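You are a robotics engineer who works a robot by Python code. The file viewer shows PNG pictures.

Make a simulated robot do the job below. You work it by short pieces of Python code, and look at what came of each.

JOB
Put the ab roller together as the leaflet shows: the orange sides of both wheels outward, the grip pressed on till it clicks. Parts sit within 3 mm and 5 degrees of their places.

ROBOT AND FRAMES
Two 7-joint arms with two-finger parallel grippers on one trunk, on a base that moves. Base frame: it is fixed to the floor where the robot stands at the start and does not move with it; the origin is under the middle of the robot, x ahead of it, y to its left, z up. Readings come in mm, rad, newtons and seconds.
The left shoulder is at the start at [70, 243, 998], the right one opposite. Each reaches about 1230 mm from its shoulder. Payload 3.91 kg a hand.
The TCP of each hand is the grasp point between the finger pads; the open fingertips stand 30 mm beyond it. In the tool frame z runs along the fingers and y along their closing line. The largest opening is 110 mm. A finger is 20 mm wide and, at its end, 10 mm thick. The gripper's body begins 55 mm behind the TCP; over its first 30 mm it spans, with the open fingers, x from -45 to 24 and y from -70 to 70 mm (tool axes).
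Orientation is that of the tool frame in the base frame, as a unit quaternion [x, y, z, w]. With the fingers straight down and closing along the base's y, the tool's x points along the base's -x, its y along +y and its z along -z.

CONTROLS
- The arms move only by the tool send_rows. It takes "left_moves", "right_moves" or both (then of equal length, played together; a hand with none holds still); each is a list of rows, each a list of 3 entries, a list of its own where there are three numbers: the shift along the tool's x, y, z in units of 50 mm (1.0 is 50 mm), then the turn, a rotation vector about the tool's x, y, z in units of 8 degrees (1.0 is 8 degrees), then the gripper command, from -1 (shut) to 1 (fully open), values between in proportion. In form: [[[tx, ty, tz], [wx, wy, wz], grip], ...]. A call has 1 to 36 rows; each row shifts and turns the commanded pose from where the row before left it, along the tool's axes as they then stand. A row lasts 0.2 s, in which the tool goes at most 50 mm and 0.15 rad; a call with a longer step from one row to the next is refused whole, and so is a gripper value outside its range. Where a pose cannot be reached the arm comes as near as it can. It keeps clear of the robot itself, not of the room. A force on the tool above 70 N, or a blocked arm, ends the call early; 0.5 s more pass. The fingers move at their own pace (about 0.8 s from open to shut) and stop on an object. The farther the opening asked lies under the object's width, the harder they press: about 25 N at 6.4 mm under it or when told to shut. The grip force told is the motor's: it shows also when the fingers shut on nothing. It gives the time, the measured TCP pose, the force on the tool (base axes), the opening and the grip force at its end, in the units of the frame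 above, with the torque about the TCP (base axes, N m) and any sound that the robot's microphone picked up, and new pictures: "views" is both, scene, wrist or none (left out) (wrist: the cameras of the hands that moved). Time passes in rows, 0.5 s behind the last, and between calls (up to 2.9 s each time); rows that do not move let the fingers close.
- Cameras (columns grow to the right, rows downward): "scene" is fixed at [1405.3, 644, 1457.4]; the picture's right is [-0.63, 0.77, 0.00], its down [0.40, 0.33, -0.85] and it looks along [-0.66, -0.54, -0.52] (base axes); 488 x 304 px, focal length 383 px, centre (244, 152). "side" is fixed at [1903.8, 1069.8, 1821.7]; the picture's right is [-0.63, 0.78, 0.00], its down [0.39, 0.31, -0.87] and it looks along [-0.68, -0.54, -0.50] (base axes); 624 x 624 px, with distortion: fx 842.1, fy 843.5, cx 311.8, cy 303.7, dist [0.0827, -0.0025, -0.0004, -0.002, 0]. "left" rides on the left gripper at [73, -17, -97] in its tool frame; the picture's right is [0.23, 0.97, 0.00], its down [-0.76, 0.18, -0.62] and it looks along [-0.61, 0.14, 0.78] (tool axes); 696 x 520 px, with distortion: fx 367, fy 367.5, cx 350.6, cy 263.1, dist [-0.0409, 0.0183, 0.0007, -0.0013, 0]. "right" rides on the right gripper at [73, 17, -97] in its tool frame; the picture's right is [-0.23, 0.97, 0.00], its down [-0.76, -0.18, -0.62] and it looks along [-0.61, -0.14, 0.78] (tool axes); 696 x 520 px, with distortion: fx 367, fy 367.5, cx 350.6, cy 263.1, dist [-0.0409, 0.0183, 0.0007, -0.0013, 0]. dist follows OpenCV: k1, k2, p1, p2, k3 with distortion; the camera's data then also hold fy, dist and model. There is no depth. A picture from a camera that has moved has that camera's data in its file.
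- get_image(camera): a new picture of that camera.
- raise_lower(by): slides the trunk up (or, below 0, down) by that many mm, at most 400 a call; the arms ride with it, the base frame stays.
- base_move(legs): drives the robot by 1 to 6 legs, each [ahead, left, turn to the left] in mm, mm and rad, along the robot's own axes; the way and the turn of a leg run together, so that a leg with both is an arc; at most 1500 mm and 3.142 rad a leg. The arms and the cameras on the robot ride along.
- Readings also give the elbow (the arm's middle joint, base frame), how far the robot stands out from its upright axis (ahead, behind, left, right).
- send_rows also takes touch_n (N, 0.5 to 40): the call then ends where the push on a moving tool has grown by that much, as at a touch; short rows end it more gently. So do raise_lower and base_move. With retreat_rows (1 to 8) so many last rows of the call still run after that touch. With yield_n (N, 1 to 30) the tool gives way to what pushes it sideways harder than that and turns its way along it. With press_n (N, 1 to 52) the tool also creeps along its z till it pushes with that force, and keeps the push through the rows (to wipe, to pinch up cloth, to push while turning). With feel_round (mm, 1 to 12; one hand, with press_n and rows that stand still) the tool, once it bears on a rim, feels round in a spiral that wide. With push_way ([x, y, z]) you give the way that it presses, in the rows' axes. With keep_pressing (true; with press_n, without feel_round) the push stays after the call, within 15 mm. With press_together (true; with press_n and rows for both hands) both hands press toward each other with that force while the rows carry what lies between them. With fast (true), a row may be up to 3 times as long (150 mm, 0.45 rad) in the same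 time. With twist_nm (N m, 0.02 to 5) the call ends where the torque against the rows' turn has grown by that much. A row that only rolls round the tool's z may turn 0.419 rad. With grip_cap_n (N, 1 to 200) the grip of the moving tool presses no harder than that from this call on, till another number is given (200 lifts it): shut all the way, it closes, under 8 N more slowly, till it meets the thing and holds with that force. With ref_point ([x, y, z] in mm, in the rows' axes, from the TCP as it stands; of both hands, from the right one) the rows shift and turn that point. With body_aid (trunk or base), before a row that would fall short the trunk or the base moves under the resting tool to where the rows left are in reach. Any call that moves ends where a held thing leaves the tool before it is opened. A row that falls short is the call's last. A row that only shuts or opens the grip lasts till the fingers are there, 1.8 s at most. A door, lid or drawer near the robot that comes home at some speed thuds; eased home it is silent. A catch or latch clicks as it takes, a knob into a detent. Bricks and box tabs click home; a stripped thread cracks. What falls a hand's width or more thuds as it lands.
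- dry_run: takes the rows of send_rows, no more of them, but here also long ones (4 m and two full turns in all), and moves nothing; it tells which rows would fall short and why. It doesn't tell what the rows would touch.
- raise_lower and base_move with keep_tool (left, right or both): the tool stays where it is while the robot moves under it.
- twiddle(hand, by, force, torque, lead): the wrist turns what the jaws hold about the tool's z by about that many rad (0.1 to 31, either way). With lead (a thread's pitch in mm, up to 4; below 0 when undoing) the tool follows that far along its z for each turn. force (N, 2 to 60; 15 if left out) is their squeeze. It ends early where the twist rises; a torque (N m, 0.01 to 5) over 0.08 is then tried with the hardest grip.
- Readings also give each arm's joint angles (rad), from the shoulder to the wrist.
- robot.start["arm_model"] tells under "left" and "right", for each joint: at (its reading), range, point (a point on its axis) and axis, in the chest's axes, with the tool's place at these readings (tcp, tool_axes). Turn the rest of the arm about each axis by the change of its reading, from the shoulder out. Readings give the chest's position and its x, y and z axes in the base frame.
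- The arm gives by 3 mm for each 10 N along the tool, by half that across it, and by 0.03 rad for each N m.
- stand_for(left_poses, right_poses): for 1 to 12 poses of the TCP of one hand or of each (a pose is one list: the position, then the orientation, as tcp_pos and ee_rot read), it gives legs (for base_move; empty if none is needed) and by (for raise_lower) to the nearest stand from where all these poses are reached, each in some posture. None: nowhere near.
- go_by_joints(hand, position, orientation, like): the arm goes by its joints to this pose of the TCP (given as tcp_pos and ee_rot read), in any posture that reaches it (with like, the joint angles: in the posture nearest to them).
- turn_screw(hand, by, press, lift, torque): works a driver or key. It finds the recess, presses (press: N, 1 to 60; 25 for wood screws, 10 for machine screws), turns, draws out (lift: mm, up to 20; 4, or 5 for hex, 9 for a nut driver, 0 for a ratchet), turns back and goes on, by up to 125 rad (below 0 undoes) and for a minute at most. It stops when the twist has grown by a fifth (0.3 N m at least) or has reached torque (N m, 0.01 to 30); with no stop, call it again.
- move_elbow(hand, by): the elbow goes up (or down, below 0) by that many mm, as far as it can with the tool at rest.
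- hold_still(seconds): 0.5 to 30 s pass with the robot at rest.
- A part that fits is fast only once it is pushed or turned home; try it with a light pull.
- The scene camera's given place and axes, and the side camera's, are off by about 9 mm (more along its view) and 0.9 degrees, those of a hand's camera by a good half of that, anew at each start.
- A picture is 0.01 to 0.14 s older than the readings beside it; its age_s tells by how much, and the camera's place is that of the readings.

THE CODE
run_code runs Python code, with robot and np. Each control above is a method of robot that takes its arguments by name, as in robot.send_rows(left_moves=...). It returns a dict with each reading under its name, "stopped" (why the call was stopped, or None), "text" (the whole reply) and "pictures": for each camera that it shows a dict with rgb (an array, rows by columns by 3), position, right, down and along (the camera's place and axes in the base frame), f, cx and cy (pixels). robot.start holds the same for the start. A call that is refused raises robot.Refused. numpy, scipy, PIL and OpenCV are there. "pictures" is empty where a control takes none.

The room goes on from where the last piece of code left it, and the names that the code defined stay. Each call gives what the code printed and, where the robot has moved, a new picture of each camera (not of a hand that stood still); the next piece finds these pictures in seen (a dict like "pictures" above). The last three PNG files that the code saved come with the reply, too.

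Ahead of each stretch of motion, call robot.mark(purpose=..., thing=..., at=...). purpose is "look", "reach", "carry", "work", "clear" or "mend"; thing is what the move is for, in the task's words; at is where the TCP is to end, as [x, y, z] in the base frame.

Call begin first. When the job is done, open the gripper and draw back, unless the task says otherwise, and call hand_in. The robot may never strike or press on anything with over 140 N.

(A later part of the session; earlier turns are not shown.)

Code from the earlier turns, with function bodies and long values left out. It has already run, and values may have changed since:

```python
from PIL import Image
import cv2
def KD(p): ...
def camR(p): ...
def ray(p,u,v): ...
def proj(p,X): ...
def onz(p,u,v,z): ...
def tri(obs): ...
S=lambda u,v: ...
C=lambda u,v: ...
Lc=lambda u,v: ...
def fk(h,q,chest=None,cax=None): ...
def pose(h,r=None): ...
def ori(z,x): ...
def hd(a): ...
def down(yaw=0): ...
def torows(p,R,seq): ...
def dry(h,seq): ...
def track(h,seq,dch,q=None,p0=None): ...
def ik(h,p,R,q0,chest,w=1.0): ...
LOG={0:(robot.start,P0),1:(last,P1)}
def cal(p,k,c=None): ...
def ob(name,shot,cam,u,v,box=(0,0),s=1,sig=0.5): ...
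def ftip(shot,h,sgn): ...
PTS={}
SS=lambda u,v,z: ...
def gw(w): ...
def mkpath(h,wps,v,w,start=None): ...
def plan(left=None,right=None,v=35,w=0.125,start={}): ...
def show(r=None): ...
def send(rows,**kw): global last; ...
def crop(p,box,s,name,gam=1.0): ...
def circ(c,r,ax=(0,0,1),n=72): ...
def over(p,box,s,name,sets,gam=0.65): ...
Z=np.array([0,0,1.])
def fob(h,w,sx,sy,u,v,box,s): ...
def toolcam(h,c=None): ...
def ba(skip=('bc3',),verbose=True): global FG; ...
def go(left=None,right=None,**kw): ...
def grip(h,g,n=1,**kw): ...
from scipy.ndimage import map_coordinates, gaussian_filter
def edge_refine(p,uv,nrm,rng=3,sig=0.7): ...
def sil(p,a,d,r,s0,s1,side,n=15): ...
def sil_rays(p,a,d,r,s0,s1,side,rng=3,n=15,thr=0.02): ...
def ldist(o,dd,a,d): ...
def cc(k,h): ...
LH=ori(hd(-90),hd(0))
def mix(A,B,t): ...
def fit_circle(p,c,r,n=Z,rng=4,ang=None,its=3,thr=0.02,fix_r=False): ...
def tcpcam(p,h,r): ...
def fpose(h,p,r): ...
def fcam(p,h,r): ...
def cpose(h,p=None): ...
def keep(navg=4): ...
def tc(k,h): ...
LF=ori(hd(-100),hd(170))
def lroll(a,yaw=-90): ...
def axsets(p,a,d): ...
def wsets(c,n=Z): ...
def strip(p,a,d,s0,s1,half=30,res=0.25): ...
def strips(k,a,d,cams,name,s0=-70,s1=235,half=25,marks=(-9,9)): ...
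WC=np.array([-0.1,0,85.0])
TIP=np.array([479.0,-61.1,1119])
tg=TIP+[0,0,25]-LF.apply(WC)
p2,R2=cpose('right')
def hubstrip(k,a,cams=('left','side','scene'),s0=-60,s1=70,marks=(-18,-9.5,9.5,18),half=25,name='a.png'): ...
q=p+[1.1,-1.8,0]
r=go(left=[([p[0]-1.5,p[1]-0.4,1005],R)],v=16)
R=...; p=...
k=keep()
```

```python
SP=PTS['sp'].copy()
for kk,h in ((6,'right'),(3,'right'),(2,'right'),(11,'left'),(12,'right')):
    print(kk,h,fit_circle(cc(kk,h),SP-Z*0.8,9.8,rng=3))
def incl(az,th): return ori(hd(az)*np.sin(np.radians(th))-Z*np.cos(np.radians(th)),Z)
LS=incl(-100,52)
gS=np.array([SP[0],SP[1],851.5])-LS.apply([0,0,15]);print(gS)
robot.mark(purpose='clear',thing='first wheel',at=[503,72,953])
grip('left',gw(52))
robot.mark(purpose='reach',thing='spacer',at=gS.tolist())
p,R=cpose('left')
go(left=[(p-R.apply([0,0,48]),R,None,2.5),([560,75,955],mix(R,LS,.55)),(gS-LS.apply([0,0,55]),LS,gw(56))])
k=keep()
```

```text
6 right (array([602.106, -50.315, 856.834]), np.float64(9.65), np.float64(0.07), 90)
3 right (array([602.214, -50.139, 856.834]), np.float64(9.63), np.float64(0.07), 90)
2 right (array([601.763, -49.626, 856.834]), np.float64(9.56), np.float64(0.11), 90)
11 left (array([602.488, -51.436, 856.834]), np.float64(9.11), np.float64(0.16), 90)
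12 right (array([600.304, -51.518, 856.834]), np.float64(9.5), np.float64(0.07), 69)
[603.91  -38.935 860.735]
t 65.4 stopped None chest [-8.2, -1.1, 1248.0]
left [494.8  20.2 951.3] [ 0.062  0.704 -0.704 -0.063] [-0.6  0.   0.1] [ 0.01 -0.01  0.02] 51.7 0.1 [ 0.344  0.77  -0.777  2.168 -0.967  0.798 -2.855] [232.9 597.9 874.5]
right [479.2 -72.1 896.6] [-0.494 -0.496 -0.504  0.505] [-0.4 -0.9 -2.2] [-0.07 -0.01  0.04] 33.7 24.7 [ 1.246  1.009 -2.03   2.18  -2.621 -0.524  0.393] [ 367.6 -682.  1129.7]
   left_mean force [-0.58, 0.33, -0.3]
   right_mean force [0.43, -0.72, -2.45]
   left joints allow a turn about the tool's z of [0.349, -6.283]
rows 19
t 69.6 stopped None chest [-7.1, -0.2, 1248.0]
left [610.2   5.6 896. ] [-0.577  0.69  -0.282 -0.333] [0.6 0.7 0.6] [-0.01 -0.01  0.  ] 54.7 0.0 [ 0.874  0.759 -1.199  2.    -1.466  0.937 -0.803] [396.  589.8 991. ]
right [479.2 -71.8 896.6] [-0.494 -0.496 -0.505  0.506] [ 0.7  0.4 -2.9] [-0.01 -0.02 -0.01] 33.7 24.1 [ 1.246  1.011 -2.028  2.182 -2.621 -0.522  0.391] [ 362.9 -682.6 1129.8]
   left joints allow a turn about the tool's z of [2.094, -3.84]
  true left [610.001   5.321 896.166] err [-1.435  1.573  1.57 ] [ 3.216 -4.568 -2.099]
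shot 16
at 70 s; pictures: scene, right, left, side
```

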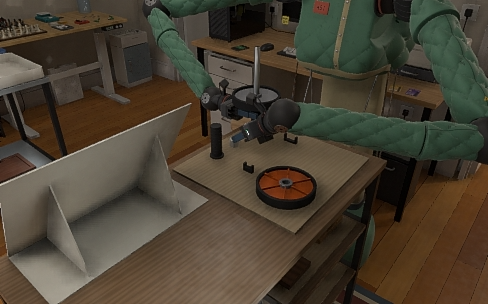

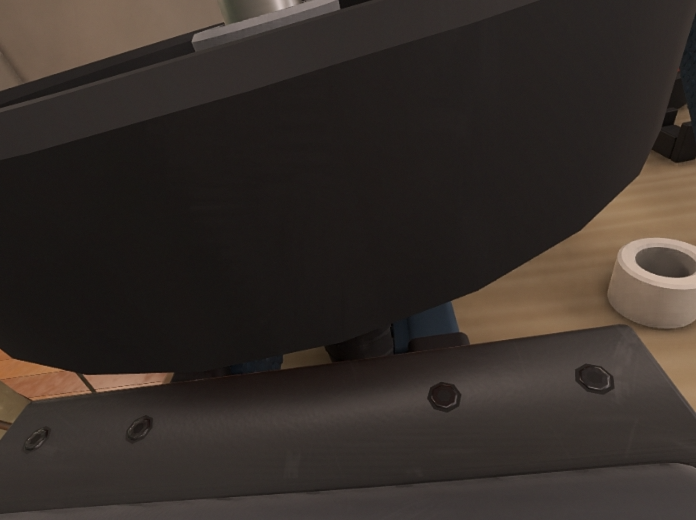

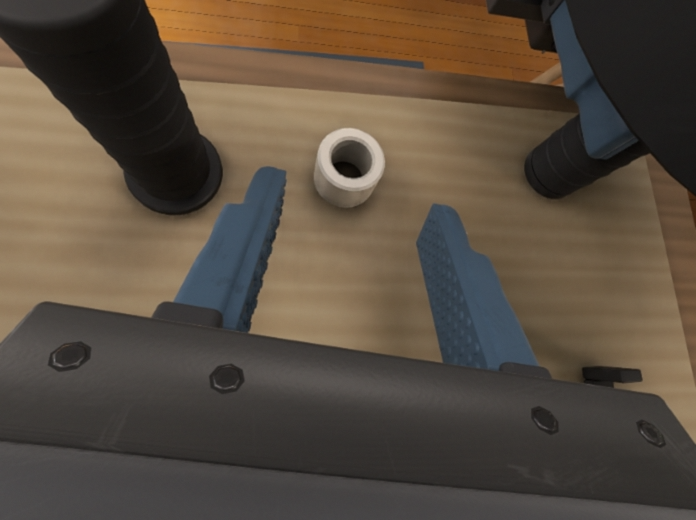

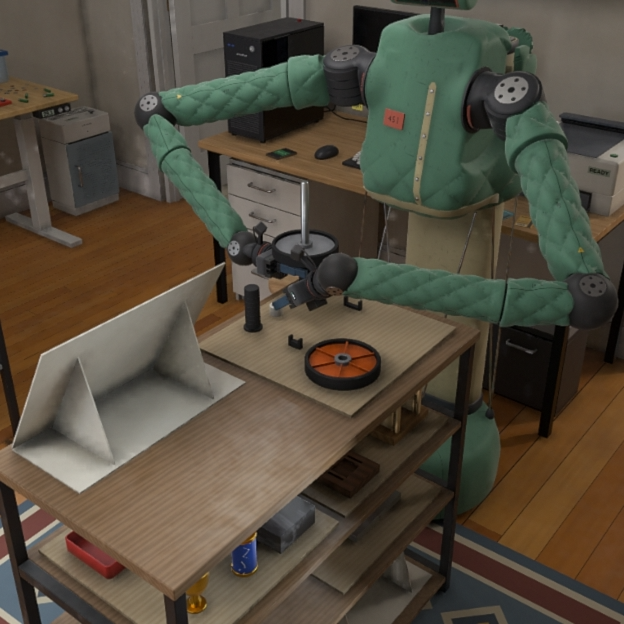

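```python
c=fit_circle(cc(16,'left'),SP-Z*0.8,9.7,rng=3);print(c,fit_circle(cc(16,'left'),SP-Z*0.8,15,rng=3))
gS=np.array([c[0][0],c[0][1],852])-LS.apply([0,0,15]);print(gS)
r=go(left=[(gS,LS,gw(48))],v=10,touch_n=4)
if r and not r['stopped']: grip('left',-1)
k=keep()
```

```text
(array([602.975, -49.714, 856.834]), np.float64(9.56), np.float64(0.04), 90) (array([602.685, -50.553, 856.834]), np.float64(15.11), np.float64(0.15), 90)
[605.028 -38.074 861.235]
rows 9
t 72.4 stopped None chest [-7.2, -0.5, 1248.3]
left [604.5 -39.6 860.7] [-0.579  0.687 -0.283 -0.334] [ 0.5 -0.3  0.2] [ 0.02 -0.03 -0.03] 48.8 0.1 [ 0.859  0.684 -1.25   1.958 -1.541  0.888 -0.77 ] [411.5 559.  969.9]
right [479.2 -72.1 896.6] [-0.493 -0.496 -0.504  0.507] [-0.7  0.3 -3.2] [-0.03  0.03 -0.01] 33.7 25.3 [ 1.246  1.011 -2.028  2.182 -2.621 -0.522  0.391] [ 362.9 -682.6 1129.8]
   left joints allow a turn about the tool's z of [2.094, -3.665]
  true left [604.735 -39.128 861.179] err [-0.293 -1.055 -0.056] [ 0.92  -1.678  4.801]
t 73.4 stopped None chest [-7.2, -0.5, 1248.3]
left [603.9 -40.6 860.2] [-0.58   0.686 -0.283 -0.335] [-0.2  0.6  0.6] [-0.01  0.02  0.  ] 30.5 24.3 [ 0.857  0.684 -1.248  1.958 -1.539  0.887 -0.768] [411.5 559.  969.9]
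right [479.1 -72.1 896.6] [-0.494 -0.496 -0.504  0.506] [ 0.2 -0.5 -3.1] [-0.03 -0.03  0.01] 33.7 25.0 [ 1.246  1.011 -2.028  2.182 -2.621 -0.522  0.391] [ 362.9 -682.6 1129.8]
   left_mean force [-0.08, 0.15, -0.21]
   right_mean force [0.18, 0.17, -2.73]
   left joints allow a turn about the tool's z of [2.094, -3.665]
shot 17
at 73 s; pictures: scene, left, side
```

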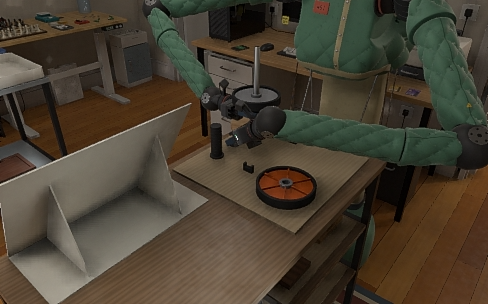

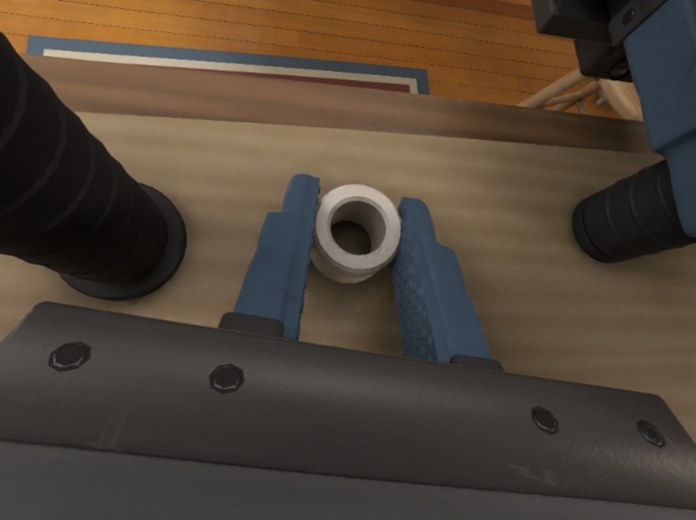

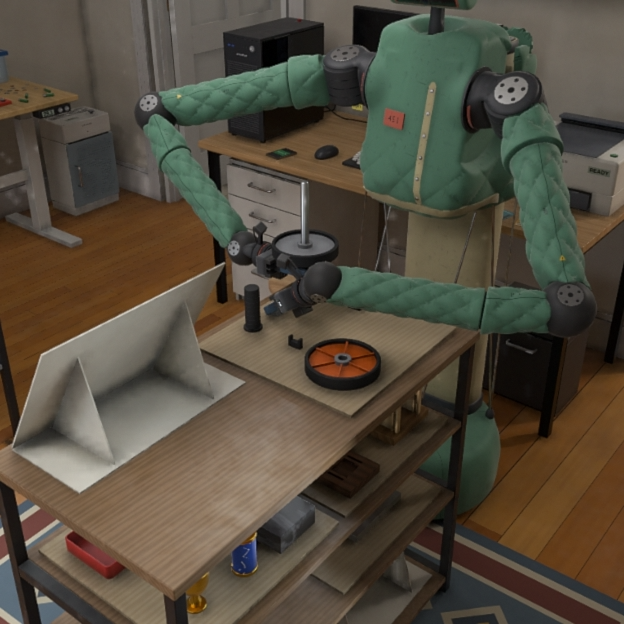

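```python
p,R=cpose('left');c=fit_circle(cc(17,'left'),[602.3,-51.5,856.8],9.6,rng=5);print(c)
SPt=R.inv().apply(c[0]+0.8*Z-p);SPn=R.inv().apply(Z);print(SPt,SPn)
TIP=np.array([479.2,-62.7,1119])
tg=TIP+[0,0,25+7]-R.apply(SPt);print(tg)
robot.mark(purpose='carry',thing='spacer',at=[float(tg[0]),float(tg[1]),997])
go(left=[(p+[3,18,45],R),(p+[-5,25,160],R),(tg+[55,15,-5],R),(tg+[12,3,5],R),(tg,R,None,1.5)],v=32)
k=keep()
pc=cc(k,'left');p,R=cpose('left');st=p+R.apply(SPt)
over(pc,(290,160,430,340),6,'b.png',[circ(st-0.8*Z,9.6),circ(st-24.2*Z,9.6),circ(TIP,7.5),circ(TIP-150*Z,18),circ(st-24.2*Z,15.2)])
hubstrip(k,TIP,cams=('side','scene'),marks=(-15.2,-9.5,9.5,15.2),s0=-50,s1=60)
```

```text
(array([602.365, -50.895, 856.8  ]), np.float64(9.61), np.float64(0.03), 90)
[ 4.235 -0.146 10.475] [ 0.789  0.    -0.615]
[ 480.874  -51.963 1154.096]
rows 16
t 77.1 stopped None chest [-7.3, -0.4, 1248.4]
left [ 482.8  -50.2 1154.8] [-0.577  0.688 -0.281 -0.339] [ 0.1 -0.6  0.3] [ 0.   -0.03 -0.01] 30.5 24.9 [ 1.176  0.707 -1.1    2.353 -1.466  1.025 -0.201] [ 475.2  570.1 1094.1]
right [479.1 -72.2 896.6] [-0.494 -0.495 -0.504  0.506] [ 0.7  0.  -2.6] [-0.07  0.01  0.03] 33.7 24.2 [ 1.246  1.011 -2.028  2.182 -2.621 -0.522  0.391] [ 365.  -683.7 1131.8]
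   left joints allow a turn about the tool's z of [2.793, -3.142]
  true left [ 483.325  -50.084 1154.437] err [2.452 1.879 0.341] [-2.758  3.987 -9.311]
shot 18
side right of strip = [-0.626  0.78   0.   ] centre px 250.5
scene right of strip = [-0.61   0.793  0.   ] centre px 751.5
at 77 s; pictures: scene, left, side, b.png, a.png
```

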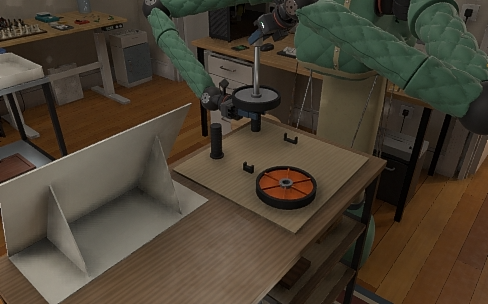

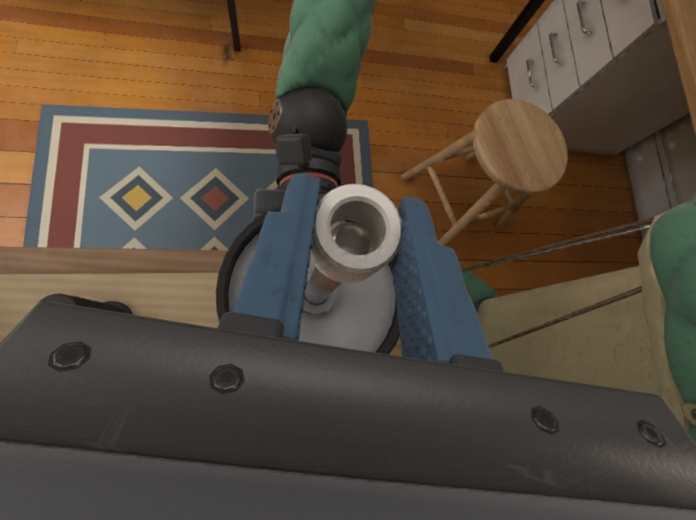

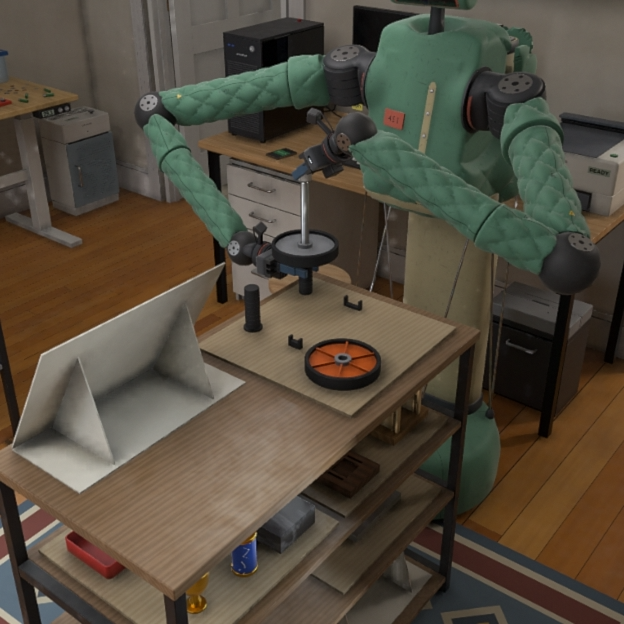

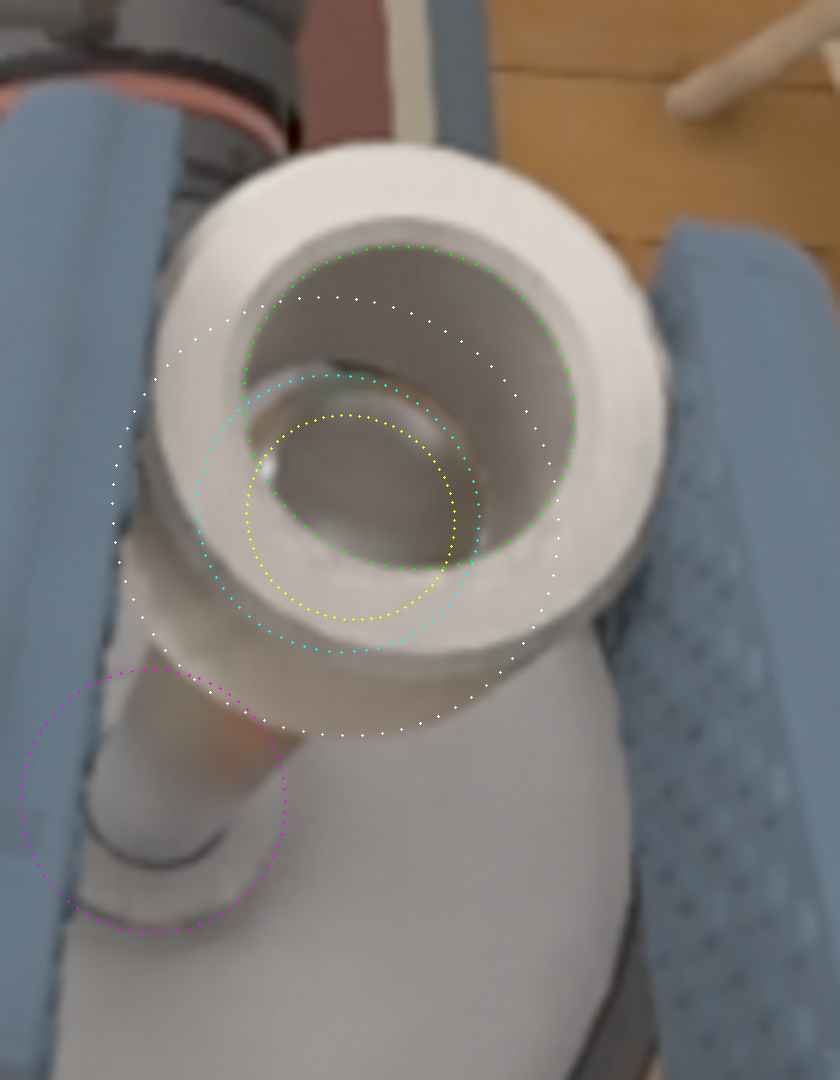

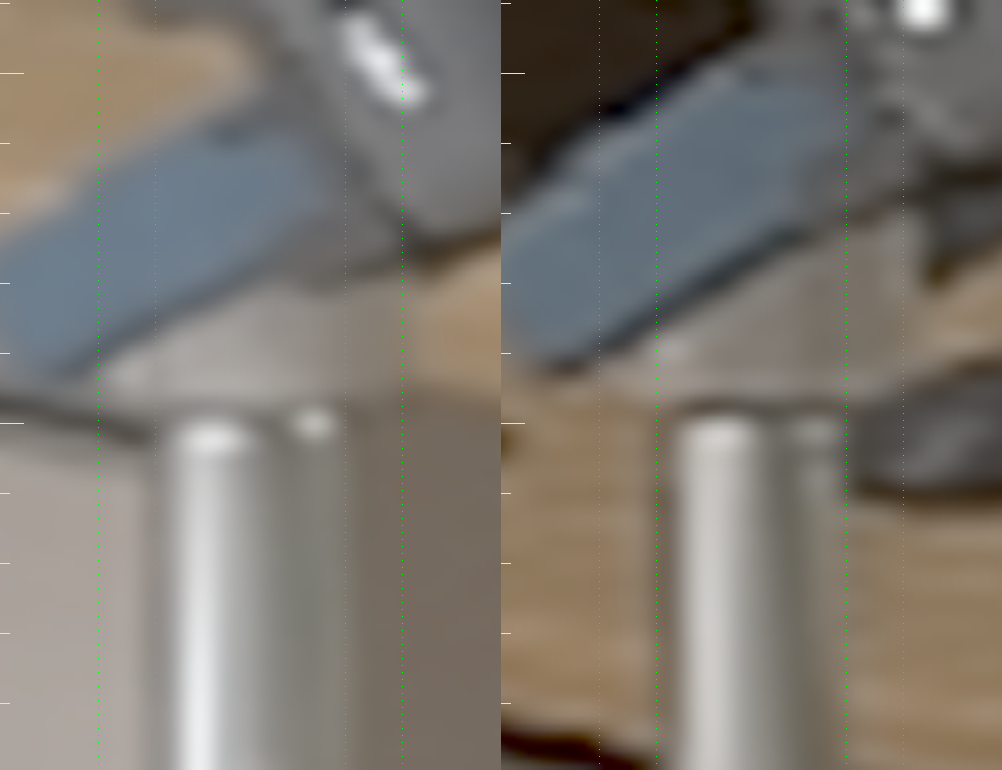

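```python
def topview(p,c,half=20,res=0.05,rings=(),gam=0.8):
    t=np.arange(-half,half+.001,res);X=np.array(c)+t[None,:,None]*np.array([1,0,0])+t[:,None,None]*np.array([0,-1,0]);uv=proj(p,X.reshape(-1,3))
    img=np.stack([map_coordinates(p['rgb'][...,ch].astype(float),[uv[:,1],uv[:,0]],order=3) for ch in range(3)],-1).reshape(len(t),len(t),3)
    img=np.ascontiguousarray((255*np.clip(img/255,0,1)**gam).astype(np.uint8))
    for cc_,r,col in rings:
        for x in circ(cc_,r): cv2.circle(img,(int((x[0]-c[0]+half)/res),int((c[1]-x[1]+half)/res)),1,col,-1)
    return img
q=dict(pc);q['rgb']=np.clip((pc['rgb']-30)*2.2,0,255)
Image.fromarray(topview(pc,TIP,20,0.04,[(TIP,9.5,(0,255,0)),(TIP,7.5,(255,255,0))])).save('a.png');print(st,pc['position'])
```

```text
[ 481.54   -60.813 1151.378] [ 507.331  -22.538 1267.669]
at 77 s; pictures: a.png
```

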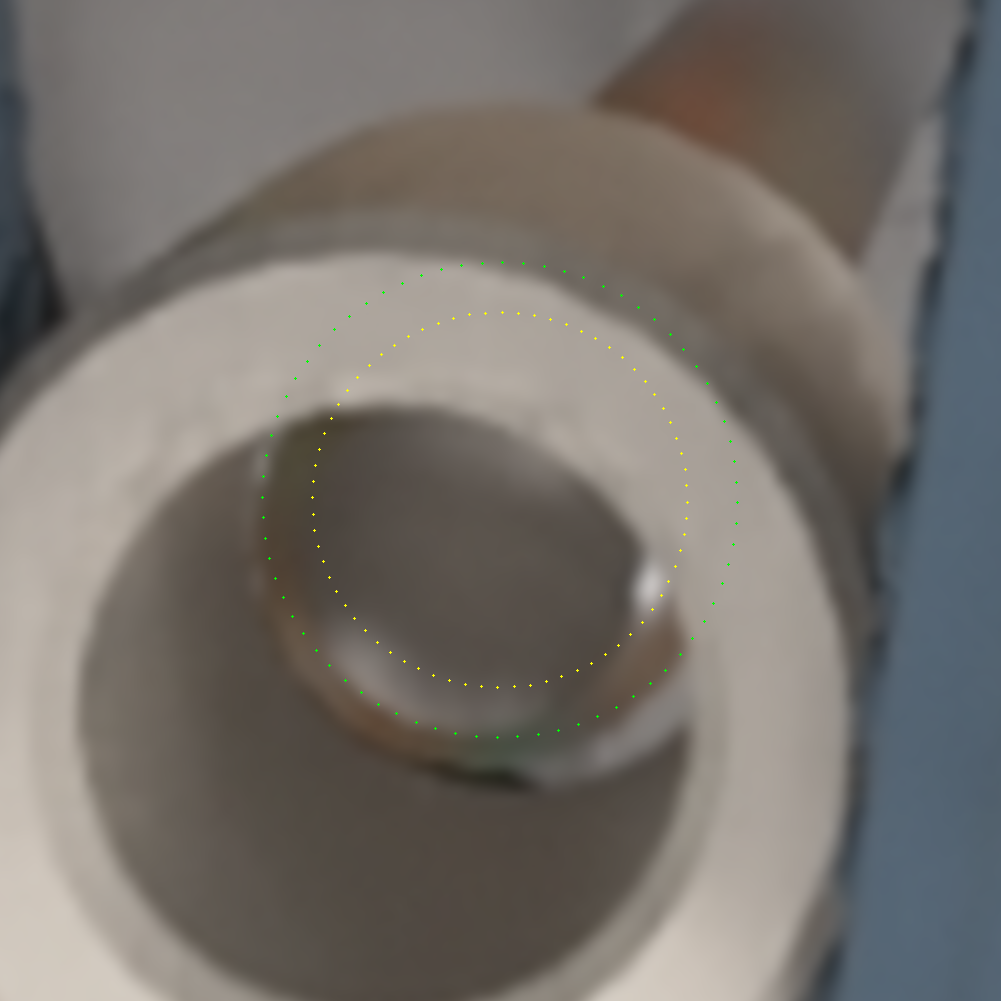

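```python
p,R=cpose('left');q=p+[-2.4,-3.2,0]
r=go(left=[(q+[0,0,-3.5],R,None,2),(q+[0,0,-14],R,None,4),(q+[0,0,-36],R)],v=5,touch_n=3)
k=keep()
pc=cc(k,'left');p,R=cpose('left');st=p+R.apply(SPt);print(st)
Image.fromarray(topview(pc,TIP,20,0.05,[(TIP,9.5,(0,255,0)),(TIP,7.5,(255,255,0))])).save('a.png')
```

```text
rows 14
t 80.2 stopped None chest [-7.3, -0.4, 1248.4]
left [ 481.5  -52.6 1119.9] [-0.577  0.688 -0.281 -0.339] [-0.4 -0.8  0.3] [ 0.02 -0.01  0.02] 30.5 24.9 [ 1.127  0.71  -1.133  2.354 -1.524  1.002 -0.222] [ 467.7  569.6 1075.1]
right [479.1 -72.2 896.7] [-0.494 -0.495 -0.504  0.506] [ 0.1  0.2 -2.7] [-0.01  0.04  0.01] 33.7 25.6 [ 1.246  1.011 -2.028  2.182 -2.621 -0.522  0.391] [ 365.  -683.7 1131.8]
   left joints allow a turn about the tool's z of [2.793, -3.142]
  true left [ 480.911  -52.751 1119.654] err [-0.014  0.533  1.216] [-0.035  0.579  1.065]
shot 19
[ 479.135  -63.483 1116.595]
at 80 s; pictures: scene, left, side, a.png
```

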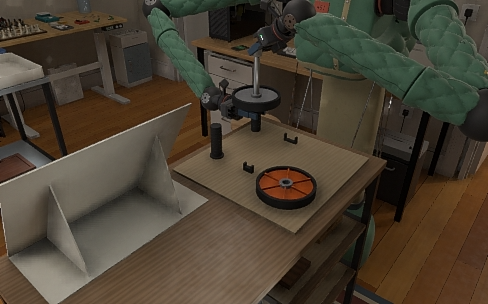

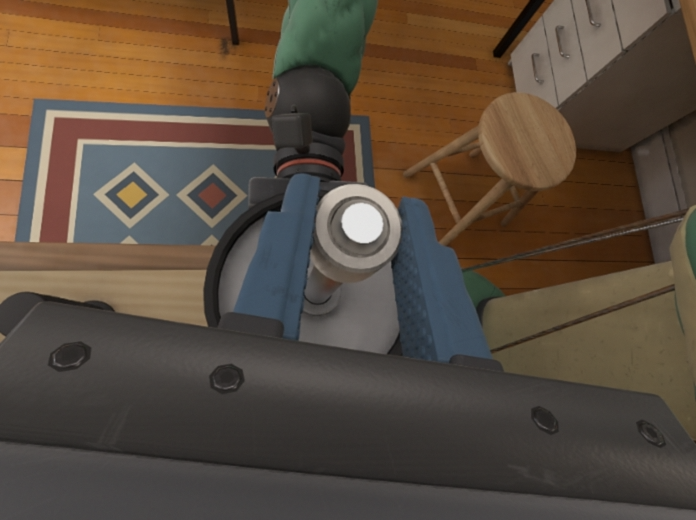

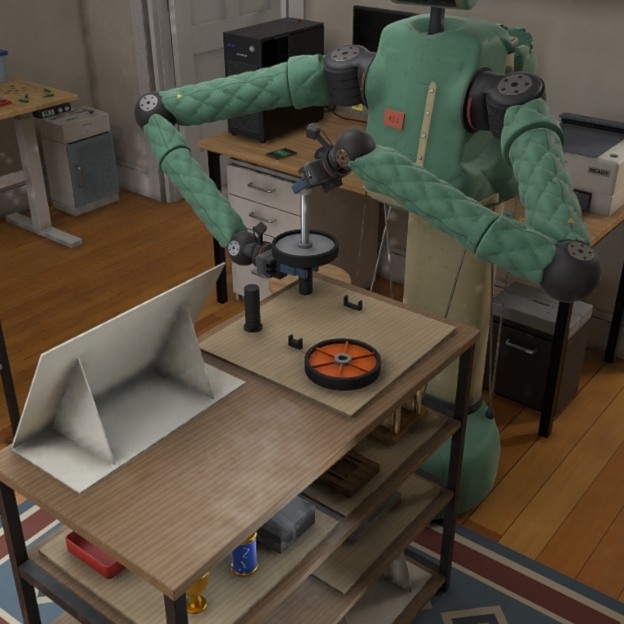

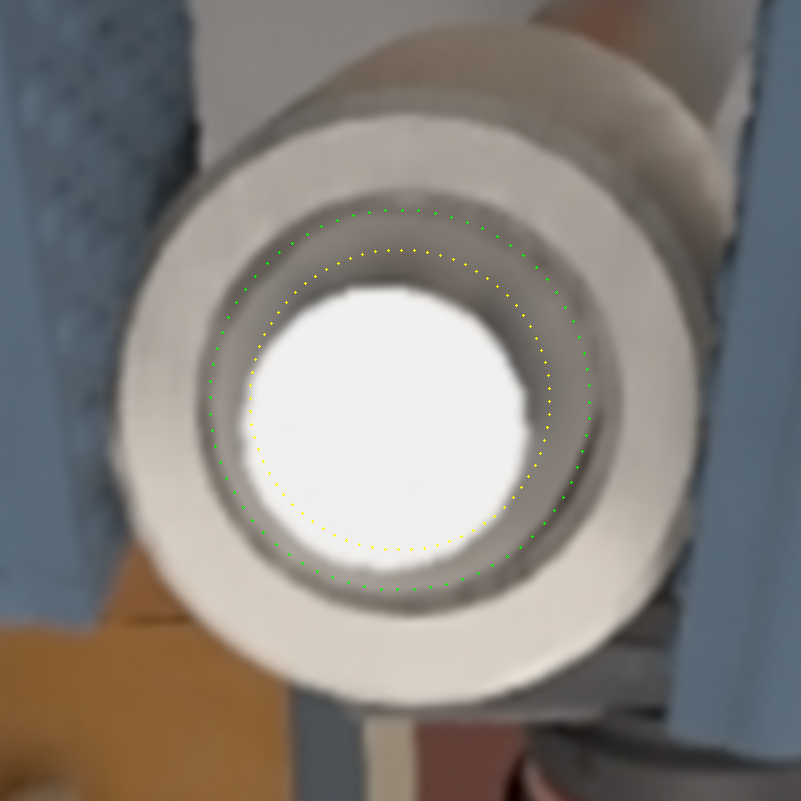

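```python
p,R=cpose('left')
r=go(left=[([p[0],p[1]+0.5,1015],R)],v=18)
if r and not r['stopped']:
    go(left=[([p[0],p[1]+0.6,1003],R),([p[0],p[1]+0.6,992],R,None,3.5)],v=5,touch_n=4)
k=keep()
p,R=cpose('left');print(p+R.apply(SPt))
crop(LOG[k][1]['right'],(120,0,420,100),4,'a.png',0.6)
```

```text
rows 9
t 82.5 stopped None chest [-6.7, -0.8, 1248.4]
left [ 480.4  -52.8 1014.1] [-0.578  0.687 -0.282 -0.338] [ 0.6 -1.2  0.1] [ 0.03 -0.03 -0.02] 30.5 25.0 [ 0.988  0.737 -1.23   2.323 -1.655  0.923 -0.335] [ 430.6  580.6 1026.4]
right [479.1 -72.3 896.8] [-0.494 -0.495 -0.505  0.506] [ 0.  -0.1 -3.2] [-0.08 -0.03  0.  ] 33.7 24.6 [ 1.244  1.009 -2.03   2.18  -2.621 -0.522  0.391] [ 365.  -683.7 1131.8]
   left joints allow a turn about the tool's z of [2.618, -3.316]
  true left [ 480.375  -52.81  1013.767] err [-0.536 -0.559 -1.233] [ 0.203 -1.303  1.381]
rows 9
t 84.6 stopped stopped in row 8 (left hand): the force on the tool changed by as much as was asked; the commanded pose now lies on the row's line, as far along as the tool got chest [-6.8, -0.7, 1248.1]
left [480.3 -51.3 995.8] [-0.578  0.687 -0.282 -0.339] [-0.7 -0.4  1.1] [-0.03 -0.03  0.04] 30.5 25.3 [ 0.972  0.742 -1.253  2.313 -1.665  0.904 -0.36 ] [ 427.5  580.8 1017.8]
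right [479.2 -72.  896.7] [-0.495 -0.495 -0.505  0.506] [ 0.9 -0.1 -1.8] [-0.06  0.01  0.  ] 33.7 25.1 [ 1.244  1.009 -2.028  2.18  -2.621 -0.522  0.391] [ 365.5 -678.9 1128.1]
   left joints allow a turn about the tool's z of [2.618, -3.316]
   stopped in row 8 (left hand) the force on the tool changed by as much as was asked; the commanded pose now lies on the row's line, as far along as the tool got
  true left [480.488 -51.394 996.296] err [-0.423  0.757  4.296] [-0.695  0.442  0.549]
shot 20
[478.717 -62.129 993.246]
at 85 s; pictures: scene, left, side, a.png
```

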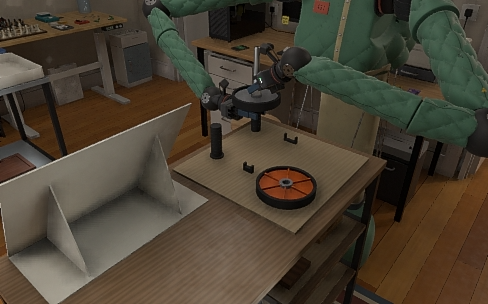

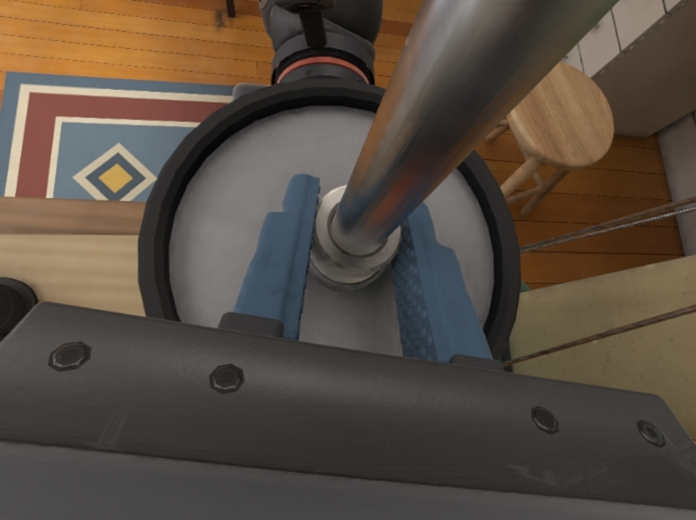

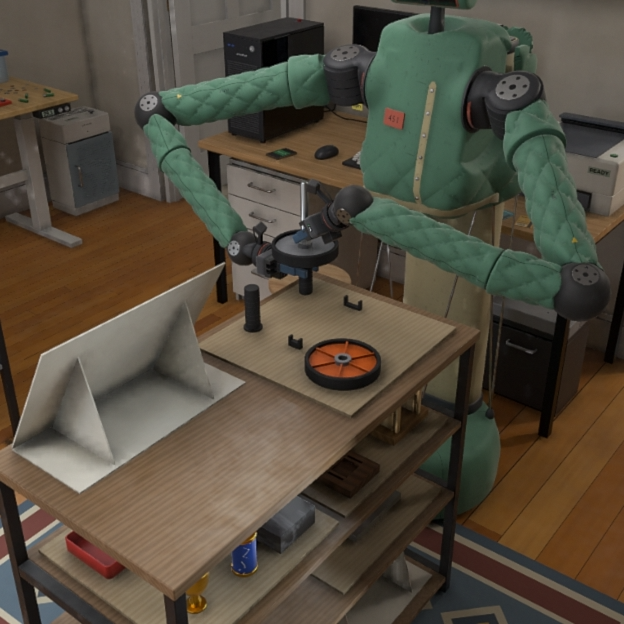

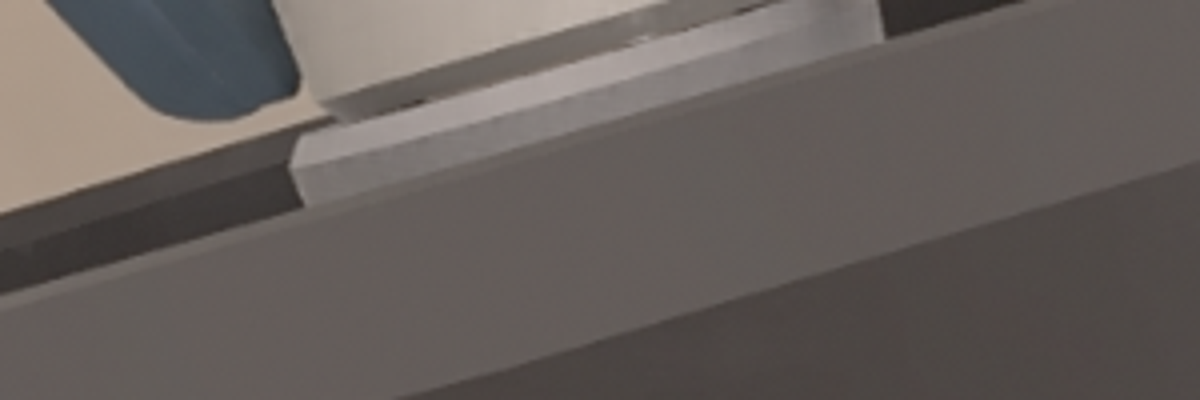

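```python
robot.mark(purpose='clear',thing='spacer',at=[488,-5,1030])
grip('left',gw(56))
W2=PTS['w2'].copy()
robot.mark(purpose='reach',thing='second wheel',at=[float(W2[0]),float(W2[1]),884])
p,R=cpose('left');D2=down(148)
go(left=[(p-R.apply([0,0,55]),R),([590,110,1010],mix(R,D2,.5)),([W2[0]-8,W2[1]-5,945],mix(R,D2,.95)),([W2[0],W2[1],912],D2,None,2)])
k=keep()
print(fit_circle(cc(k,'left'),W2-Z,9.6),fit_circle(cc(k,'left'),W2-Z,18))
```

```text
t 85.2 stopped None chest [-6.7, -0.7, 1248.1]
left [480.3 -51.4 995.4] [-0.577  0.687 -0.282 -0.339] [0.5 0.4 0.2] [0.01 0.01 0.05] 56.2 0.0 [ 0.972  0.742 -1.253  2.313 -1.669  0.904 -0.358] [ 427.5  580.8 1017.8]
right [479.1 -72.1 896.7] [-0.494 -0.496 -0.504  0.506] [-0.5  0.2 -2.1] [-0.06  0.01 -0.01] 33.7 24.7 [ 1.244  1.009 -2.028  2.18  -2.621 -0.524  0.389] [ 365.2 -683.4 1129.3]
   left_mean force [-0.55, 0.08, 0.61]
   right_mean force [0.42, 0.6, -2.21]
   left joints allow a turn about the tool's z of [2.618, -3.316]
rows 18
t 89.2 stopped None chest [-7.5, -0.6, 1250.0]
left [693.9 210.9 912.2] [ 0.961 -0.276  0.003 -0.002] [0.4 1.1 0.4] [0.   0.04 0.  ] 56.2 0.1 [ 1.185  0.862 -1.381  1.944 -1.841  1.562  0.501] [ 427.6  627.1 1110.8]
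right [479.  -71.6 897.5] [-0.493 -0.496 -0.504  0.507] [ 0.2 -1.1 -2.5] [-0.06 -0.04 -0.03] 33.7 24.9 [ 1.243  1.009 -2.028  2.18  -2.621 -0.524  0.387] [ 365.2 -683.4 1129.3]
   left joints allow a turn about the tool's z of [3.491, -2.618]
  true left [693.795 211.411 912.744] err [-2.38   0.919  0.744] [ 2.558 -6.695 -1.095]
shot 21
(array([696.03 , 211.636, 861.782]), np.float64(9.64), np.float64(0.04), 90) (array([696.249, 211.63 , 861.782]), np.float64(17.92), np.float64(0.08), 90)
at 89 s; pictures: scene, right, left, side
```

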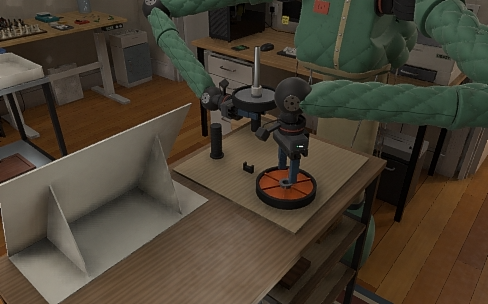

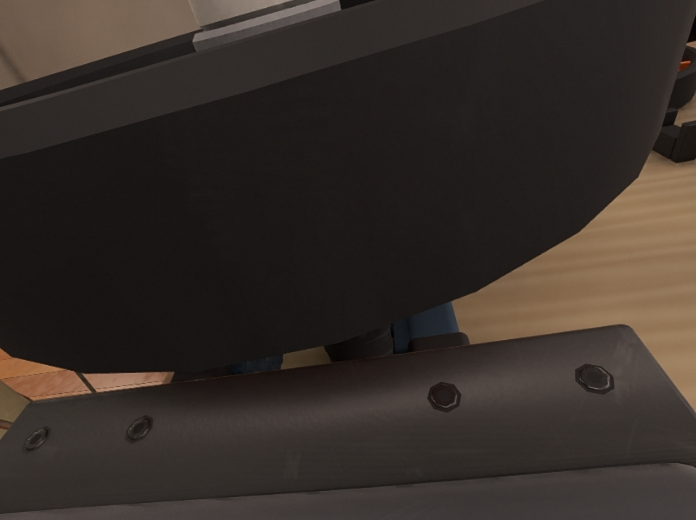

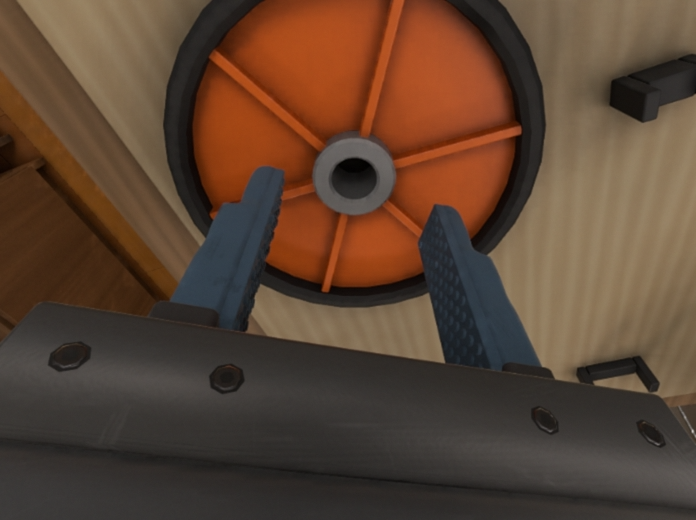

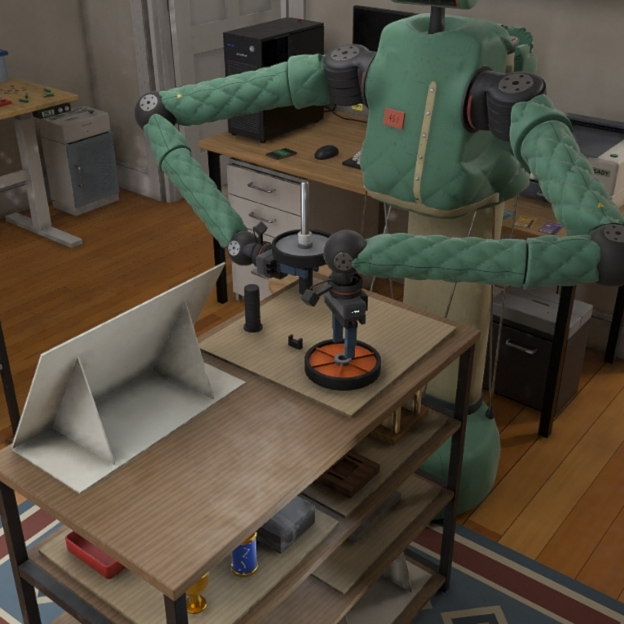

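```python
r=go(left=[([695.6,211.5,884.5],D2)],v=8,touch_n=4)
if r and not r['stopped']:
    grip('left',-1)
    p,R=cpose('left')
    robot.mark(purpose='carry',thing='second wheel',at=[690,305,885])
    go(left=[([690,305,p[2]+0.6],R)],v=13)
k=keep()
p,R=cpose('left');c=fit_circle(cc(k,'left'),[p[0],p[1],862],9.6,rng=5);print(c)
W2=np.array([c[0][0],c[0][1],848])
over(cc(21,'left'),(0,0,300,340),3,'a.png',[[[x,y,826] for x in range(370,800,5)] for y in (350,355,360)]+[[[x,315,832] for x in range(400,800,5)]])
```

```text
rows 6
t 91.0 stopped None chest [-6.4, -0.4, 1249.7]
left [698.  212.7 885.6] [ 0.961 -0.276  0.     0.001] [ 0.6 -0.1  0.1] [0.   0.01 0.02] 56.2 0.1 [ 1.169  0.855 -1.408  1.918 -1.859  1.524  0.489] [ 426.   627.7 1106.2]
right [479.  -71.6 897.5] [-0.493 -0.496 -0.504  0.507] [ 0.9  0.  -3.4] [-0.04 -0.03  0.01] 33.7 25.4 [ 1.244  1.011 -2.028  2.182 -2.621 -0.522  0.389] [ 365.2 -683.4 1129.3]
   left joints allow a turn about the tool's z of [3.491, -2.618]
  true left [697.845 212.543 885.835] err [2.245 1.043 1.335] [-2.005 -0.436 -1.667]
t 92.2 stopped None chest [-6.5, -0.4, 1249.7]
left [698.2 212.2 885.2] [ 0.962 -0.272 -0.003 -0.001] [-0.7  0.   1.9] [ 0.24 -0.09  0.06] 35.6 25.3 [ 1.171  0.852 -1.408  1.916 -1.857  1.531  0.497] [ 423.4  626.5 1101.6]
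right [479.  -71.7 897.5] [-0.493 -0.496 -0.504  0.506] [ 0.5 -0.2 -3. ] [-0.02 -0.01 -0.02] 33.7 25.6 [ 1.244  1.011 -2.028  2.182 -2.621 -0.522  0.389] [ 365.2 -683.4 1129.3]
   left_mean force [-0.12, -0.03, 0.23]
   right_mean force [0.19, 0.28, -2.69]
   left joints allow a turn about the tool's z of [3.491, -2.618]
rows 11
t 95.1 stopped None chest [-6.8, 0.1, 1249.7]
left [690.5 306.  885.5] [ 0.962 -0.272 -0.002  0.001] [1.2 1.3 3.5] [ 0.02  0.04 -0.01] 35.6 24.6 [ 1.147  1.    -1.384  1.927 -1.834  1.494  0.365] [ 369.6  677.6 1122.3]
right [479.  -71.5 897.5] [-0.495 -0.496 -0.505  0.505] [-0.2 -0.8 -2.3] [-0.09 -0.02  0.02] 33.7 25.2 [ 1.246  1.011 -2.03   2.182 -2.621 -0.522  0.391] [ 365.2 -683.4 1129.3]
   left joints allow a turn about the tool's z of [3.316, -2.618]
  true left [690.757 305.52  885.096] err [ 0.757  0.52  -0.833] [-3.15   0.269 -0.235]
shot 22
(array([689.631, 306.133, 862.   ]), np.float64(9.69), np.float64(0.04), 90)
at 95 s; pictures: scene, left, side, a.png
```

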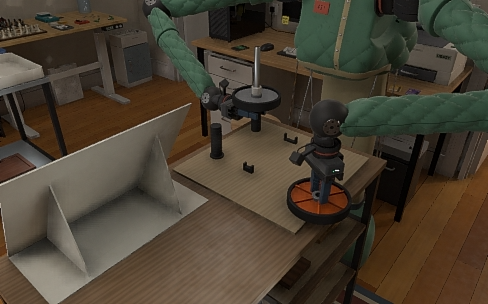

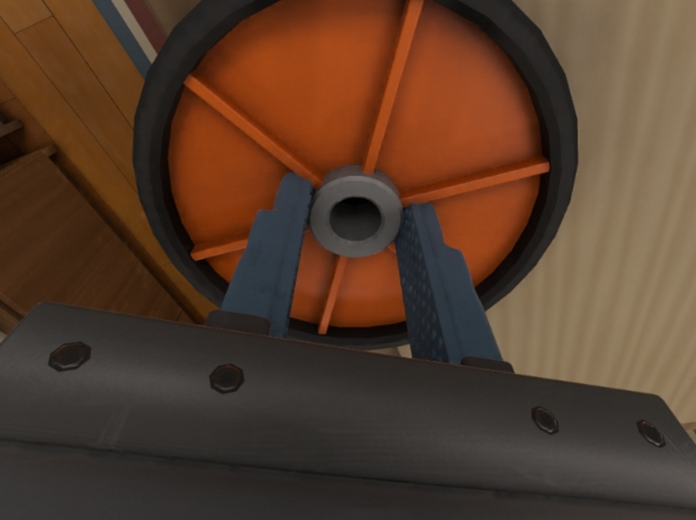

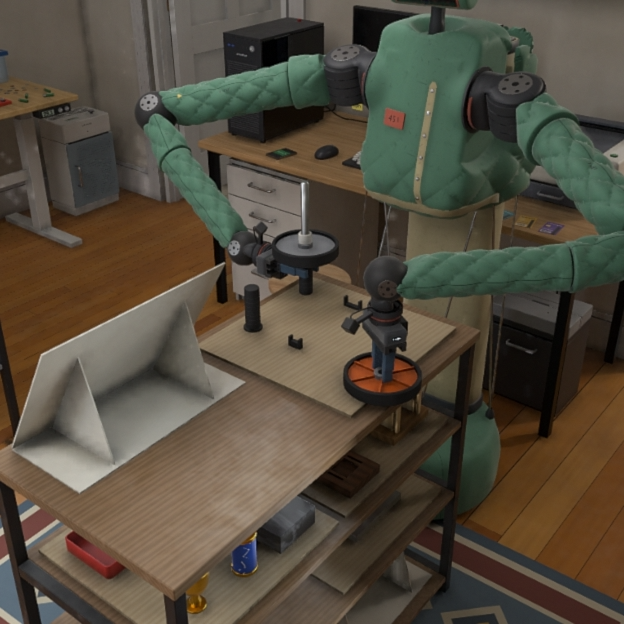

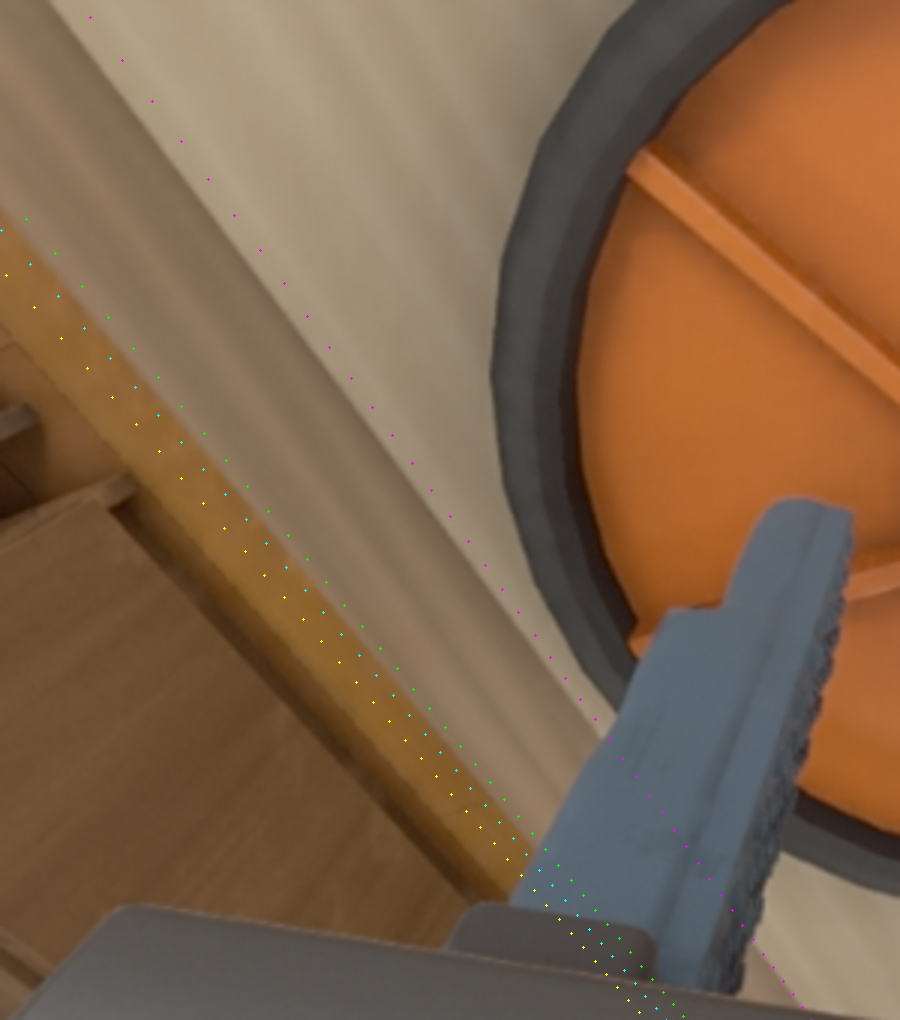

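```python
robot.mark(purpose='reach',thing='second wheel by its rim',at=[690,385,848])
grip('left',gw(56))
k=keep();p,R=cpose('left');c=fit_circle(cc(k,'left'),[p[0],p[1],862],9.6,rng=5);print(c)
W2=np.array([c[0][0],c[0][1],848]);x=W2[0]
go(left=[(p+[0,3,31],R,None,2),([x,390,935],mix(R,LH,.5)),([x,440,880],mix(R,LH,.92)),([x,430,848.3],LH,None,2)])
k=keep()
over(cc(k,'left'),(220,0,480,300),3,'a.png',wsets(W2)+[[[x,352,826] for x in range(500,900,5)]],0.55)
```

```text
t 95.9 stopped None chest [-6.7, 0.1, 1249.7]
left [689.5 305.5 884. ] [ 0.962 -0.272 -0.002  0.   ] [-0.3 -0.3 -0.4] [ 0.01 -0.05  0.  ] 55.6 0.1 [ 1.145  1.    -1.386  1.929 -1.836  1.492  0.367] [ 369.6  677.6 1122.3]
right [479.  -71.4 897.5] [-0.494 -0.496 -0.504  0.505] [ 0.  -0.2 -2.8] [-0.07 -0.03 -0.02] 33.7 24.5 [ 1.244  1.011 -2.03   2.182 -2.621 -0.522  0.391] [ 365.2 -683.4 1129.3]
   left_mean force [0.18, 0.22, 0.67]
   right_mean force [-0.09, -0.38, -3.06]
   left joints allow a turn about the tool's z of [3.316, -2.618]
shot 23
(array([689.203, 305.203, 862.   ]), np.float64(9.63), np.float64(0.04), 90)
rows 20
t 101.0 stopped None chest [-8.0, 0.7, 1250.4]
left [688.7 428.6 848.9] [ 0.705  0.001 -0.001  0.709] [0.2 0.  0. ] [ 0.01  0.   -0.01] 55.6 0.1 [ 0.632  1.108 -1.044  1.431 -0.23   1.312 -0.389] [ 244.5  709.1 1040.4]
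right [478.  -70.8 897.6] [-0.495 -0.496 -0.504  0.505] [-0.3 -0.1 -3.5] [-0.06  0.03  0.  ] 33.7 25.5 [ 1.243  1.009 -2.03   2.178 -2.621 -0.525  0.389] [ 361.4 -681.5 1132.1]
   left joints allow a turn about the tool's z of [3.142, -3.665]
  true left [688.618 428.511 849.396] err [-0.585 -1.489  1.096] [-5.74   1.932 -1.077]
shot 24
at 101 s; pictures: scene, left, side, a.png
```

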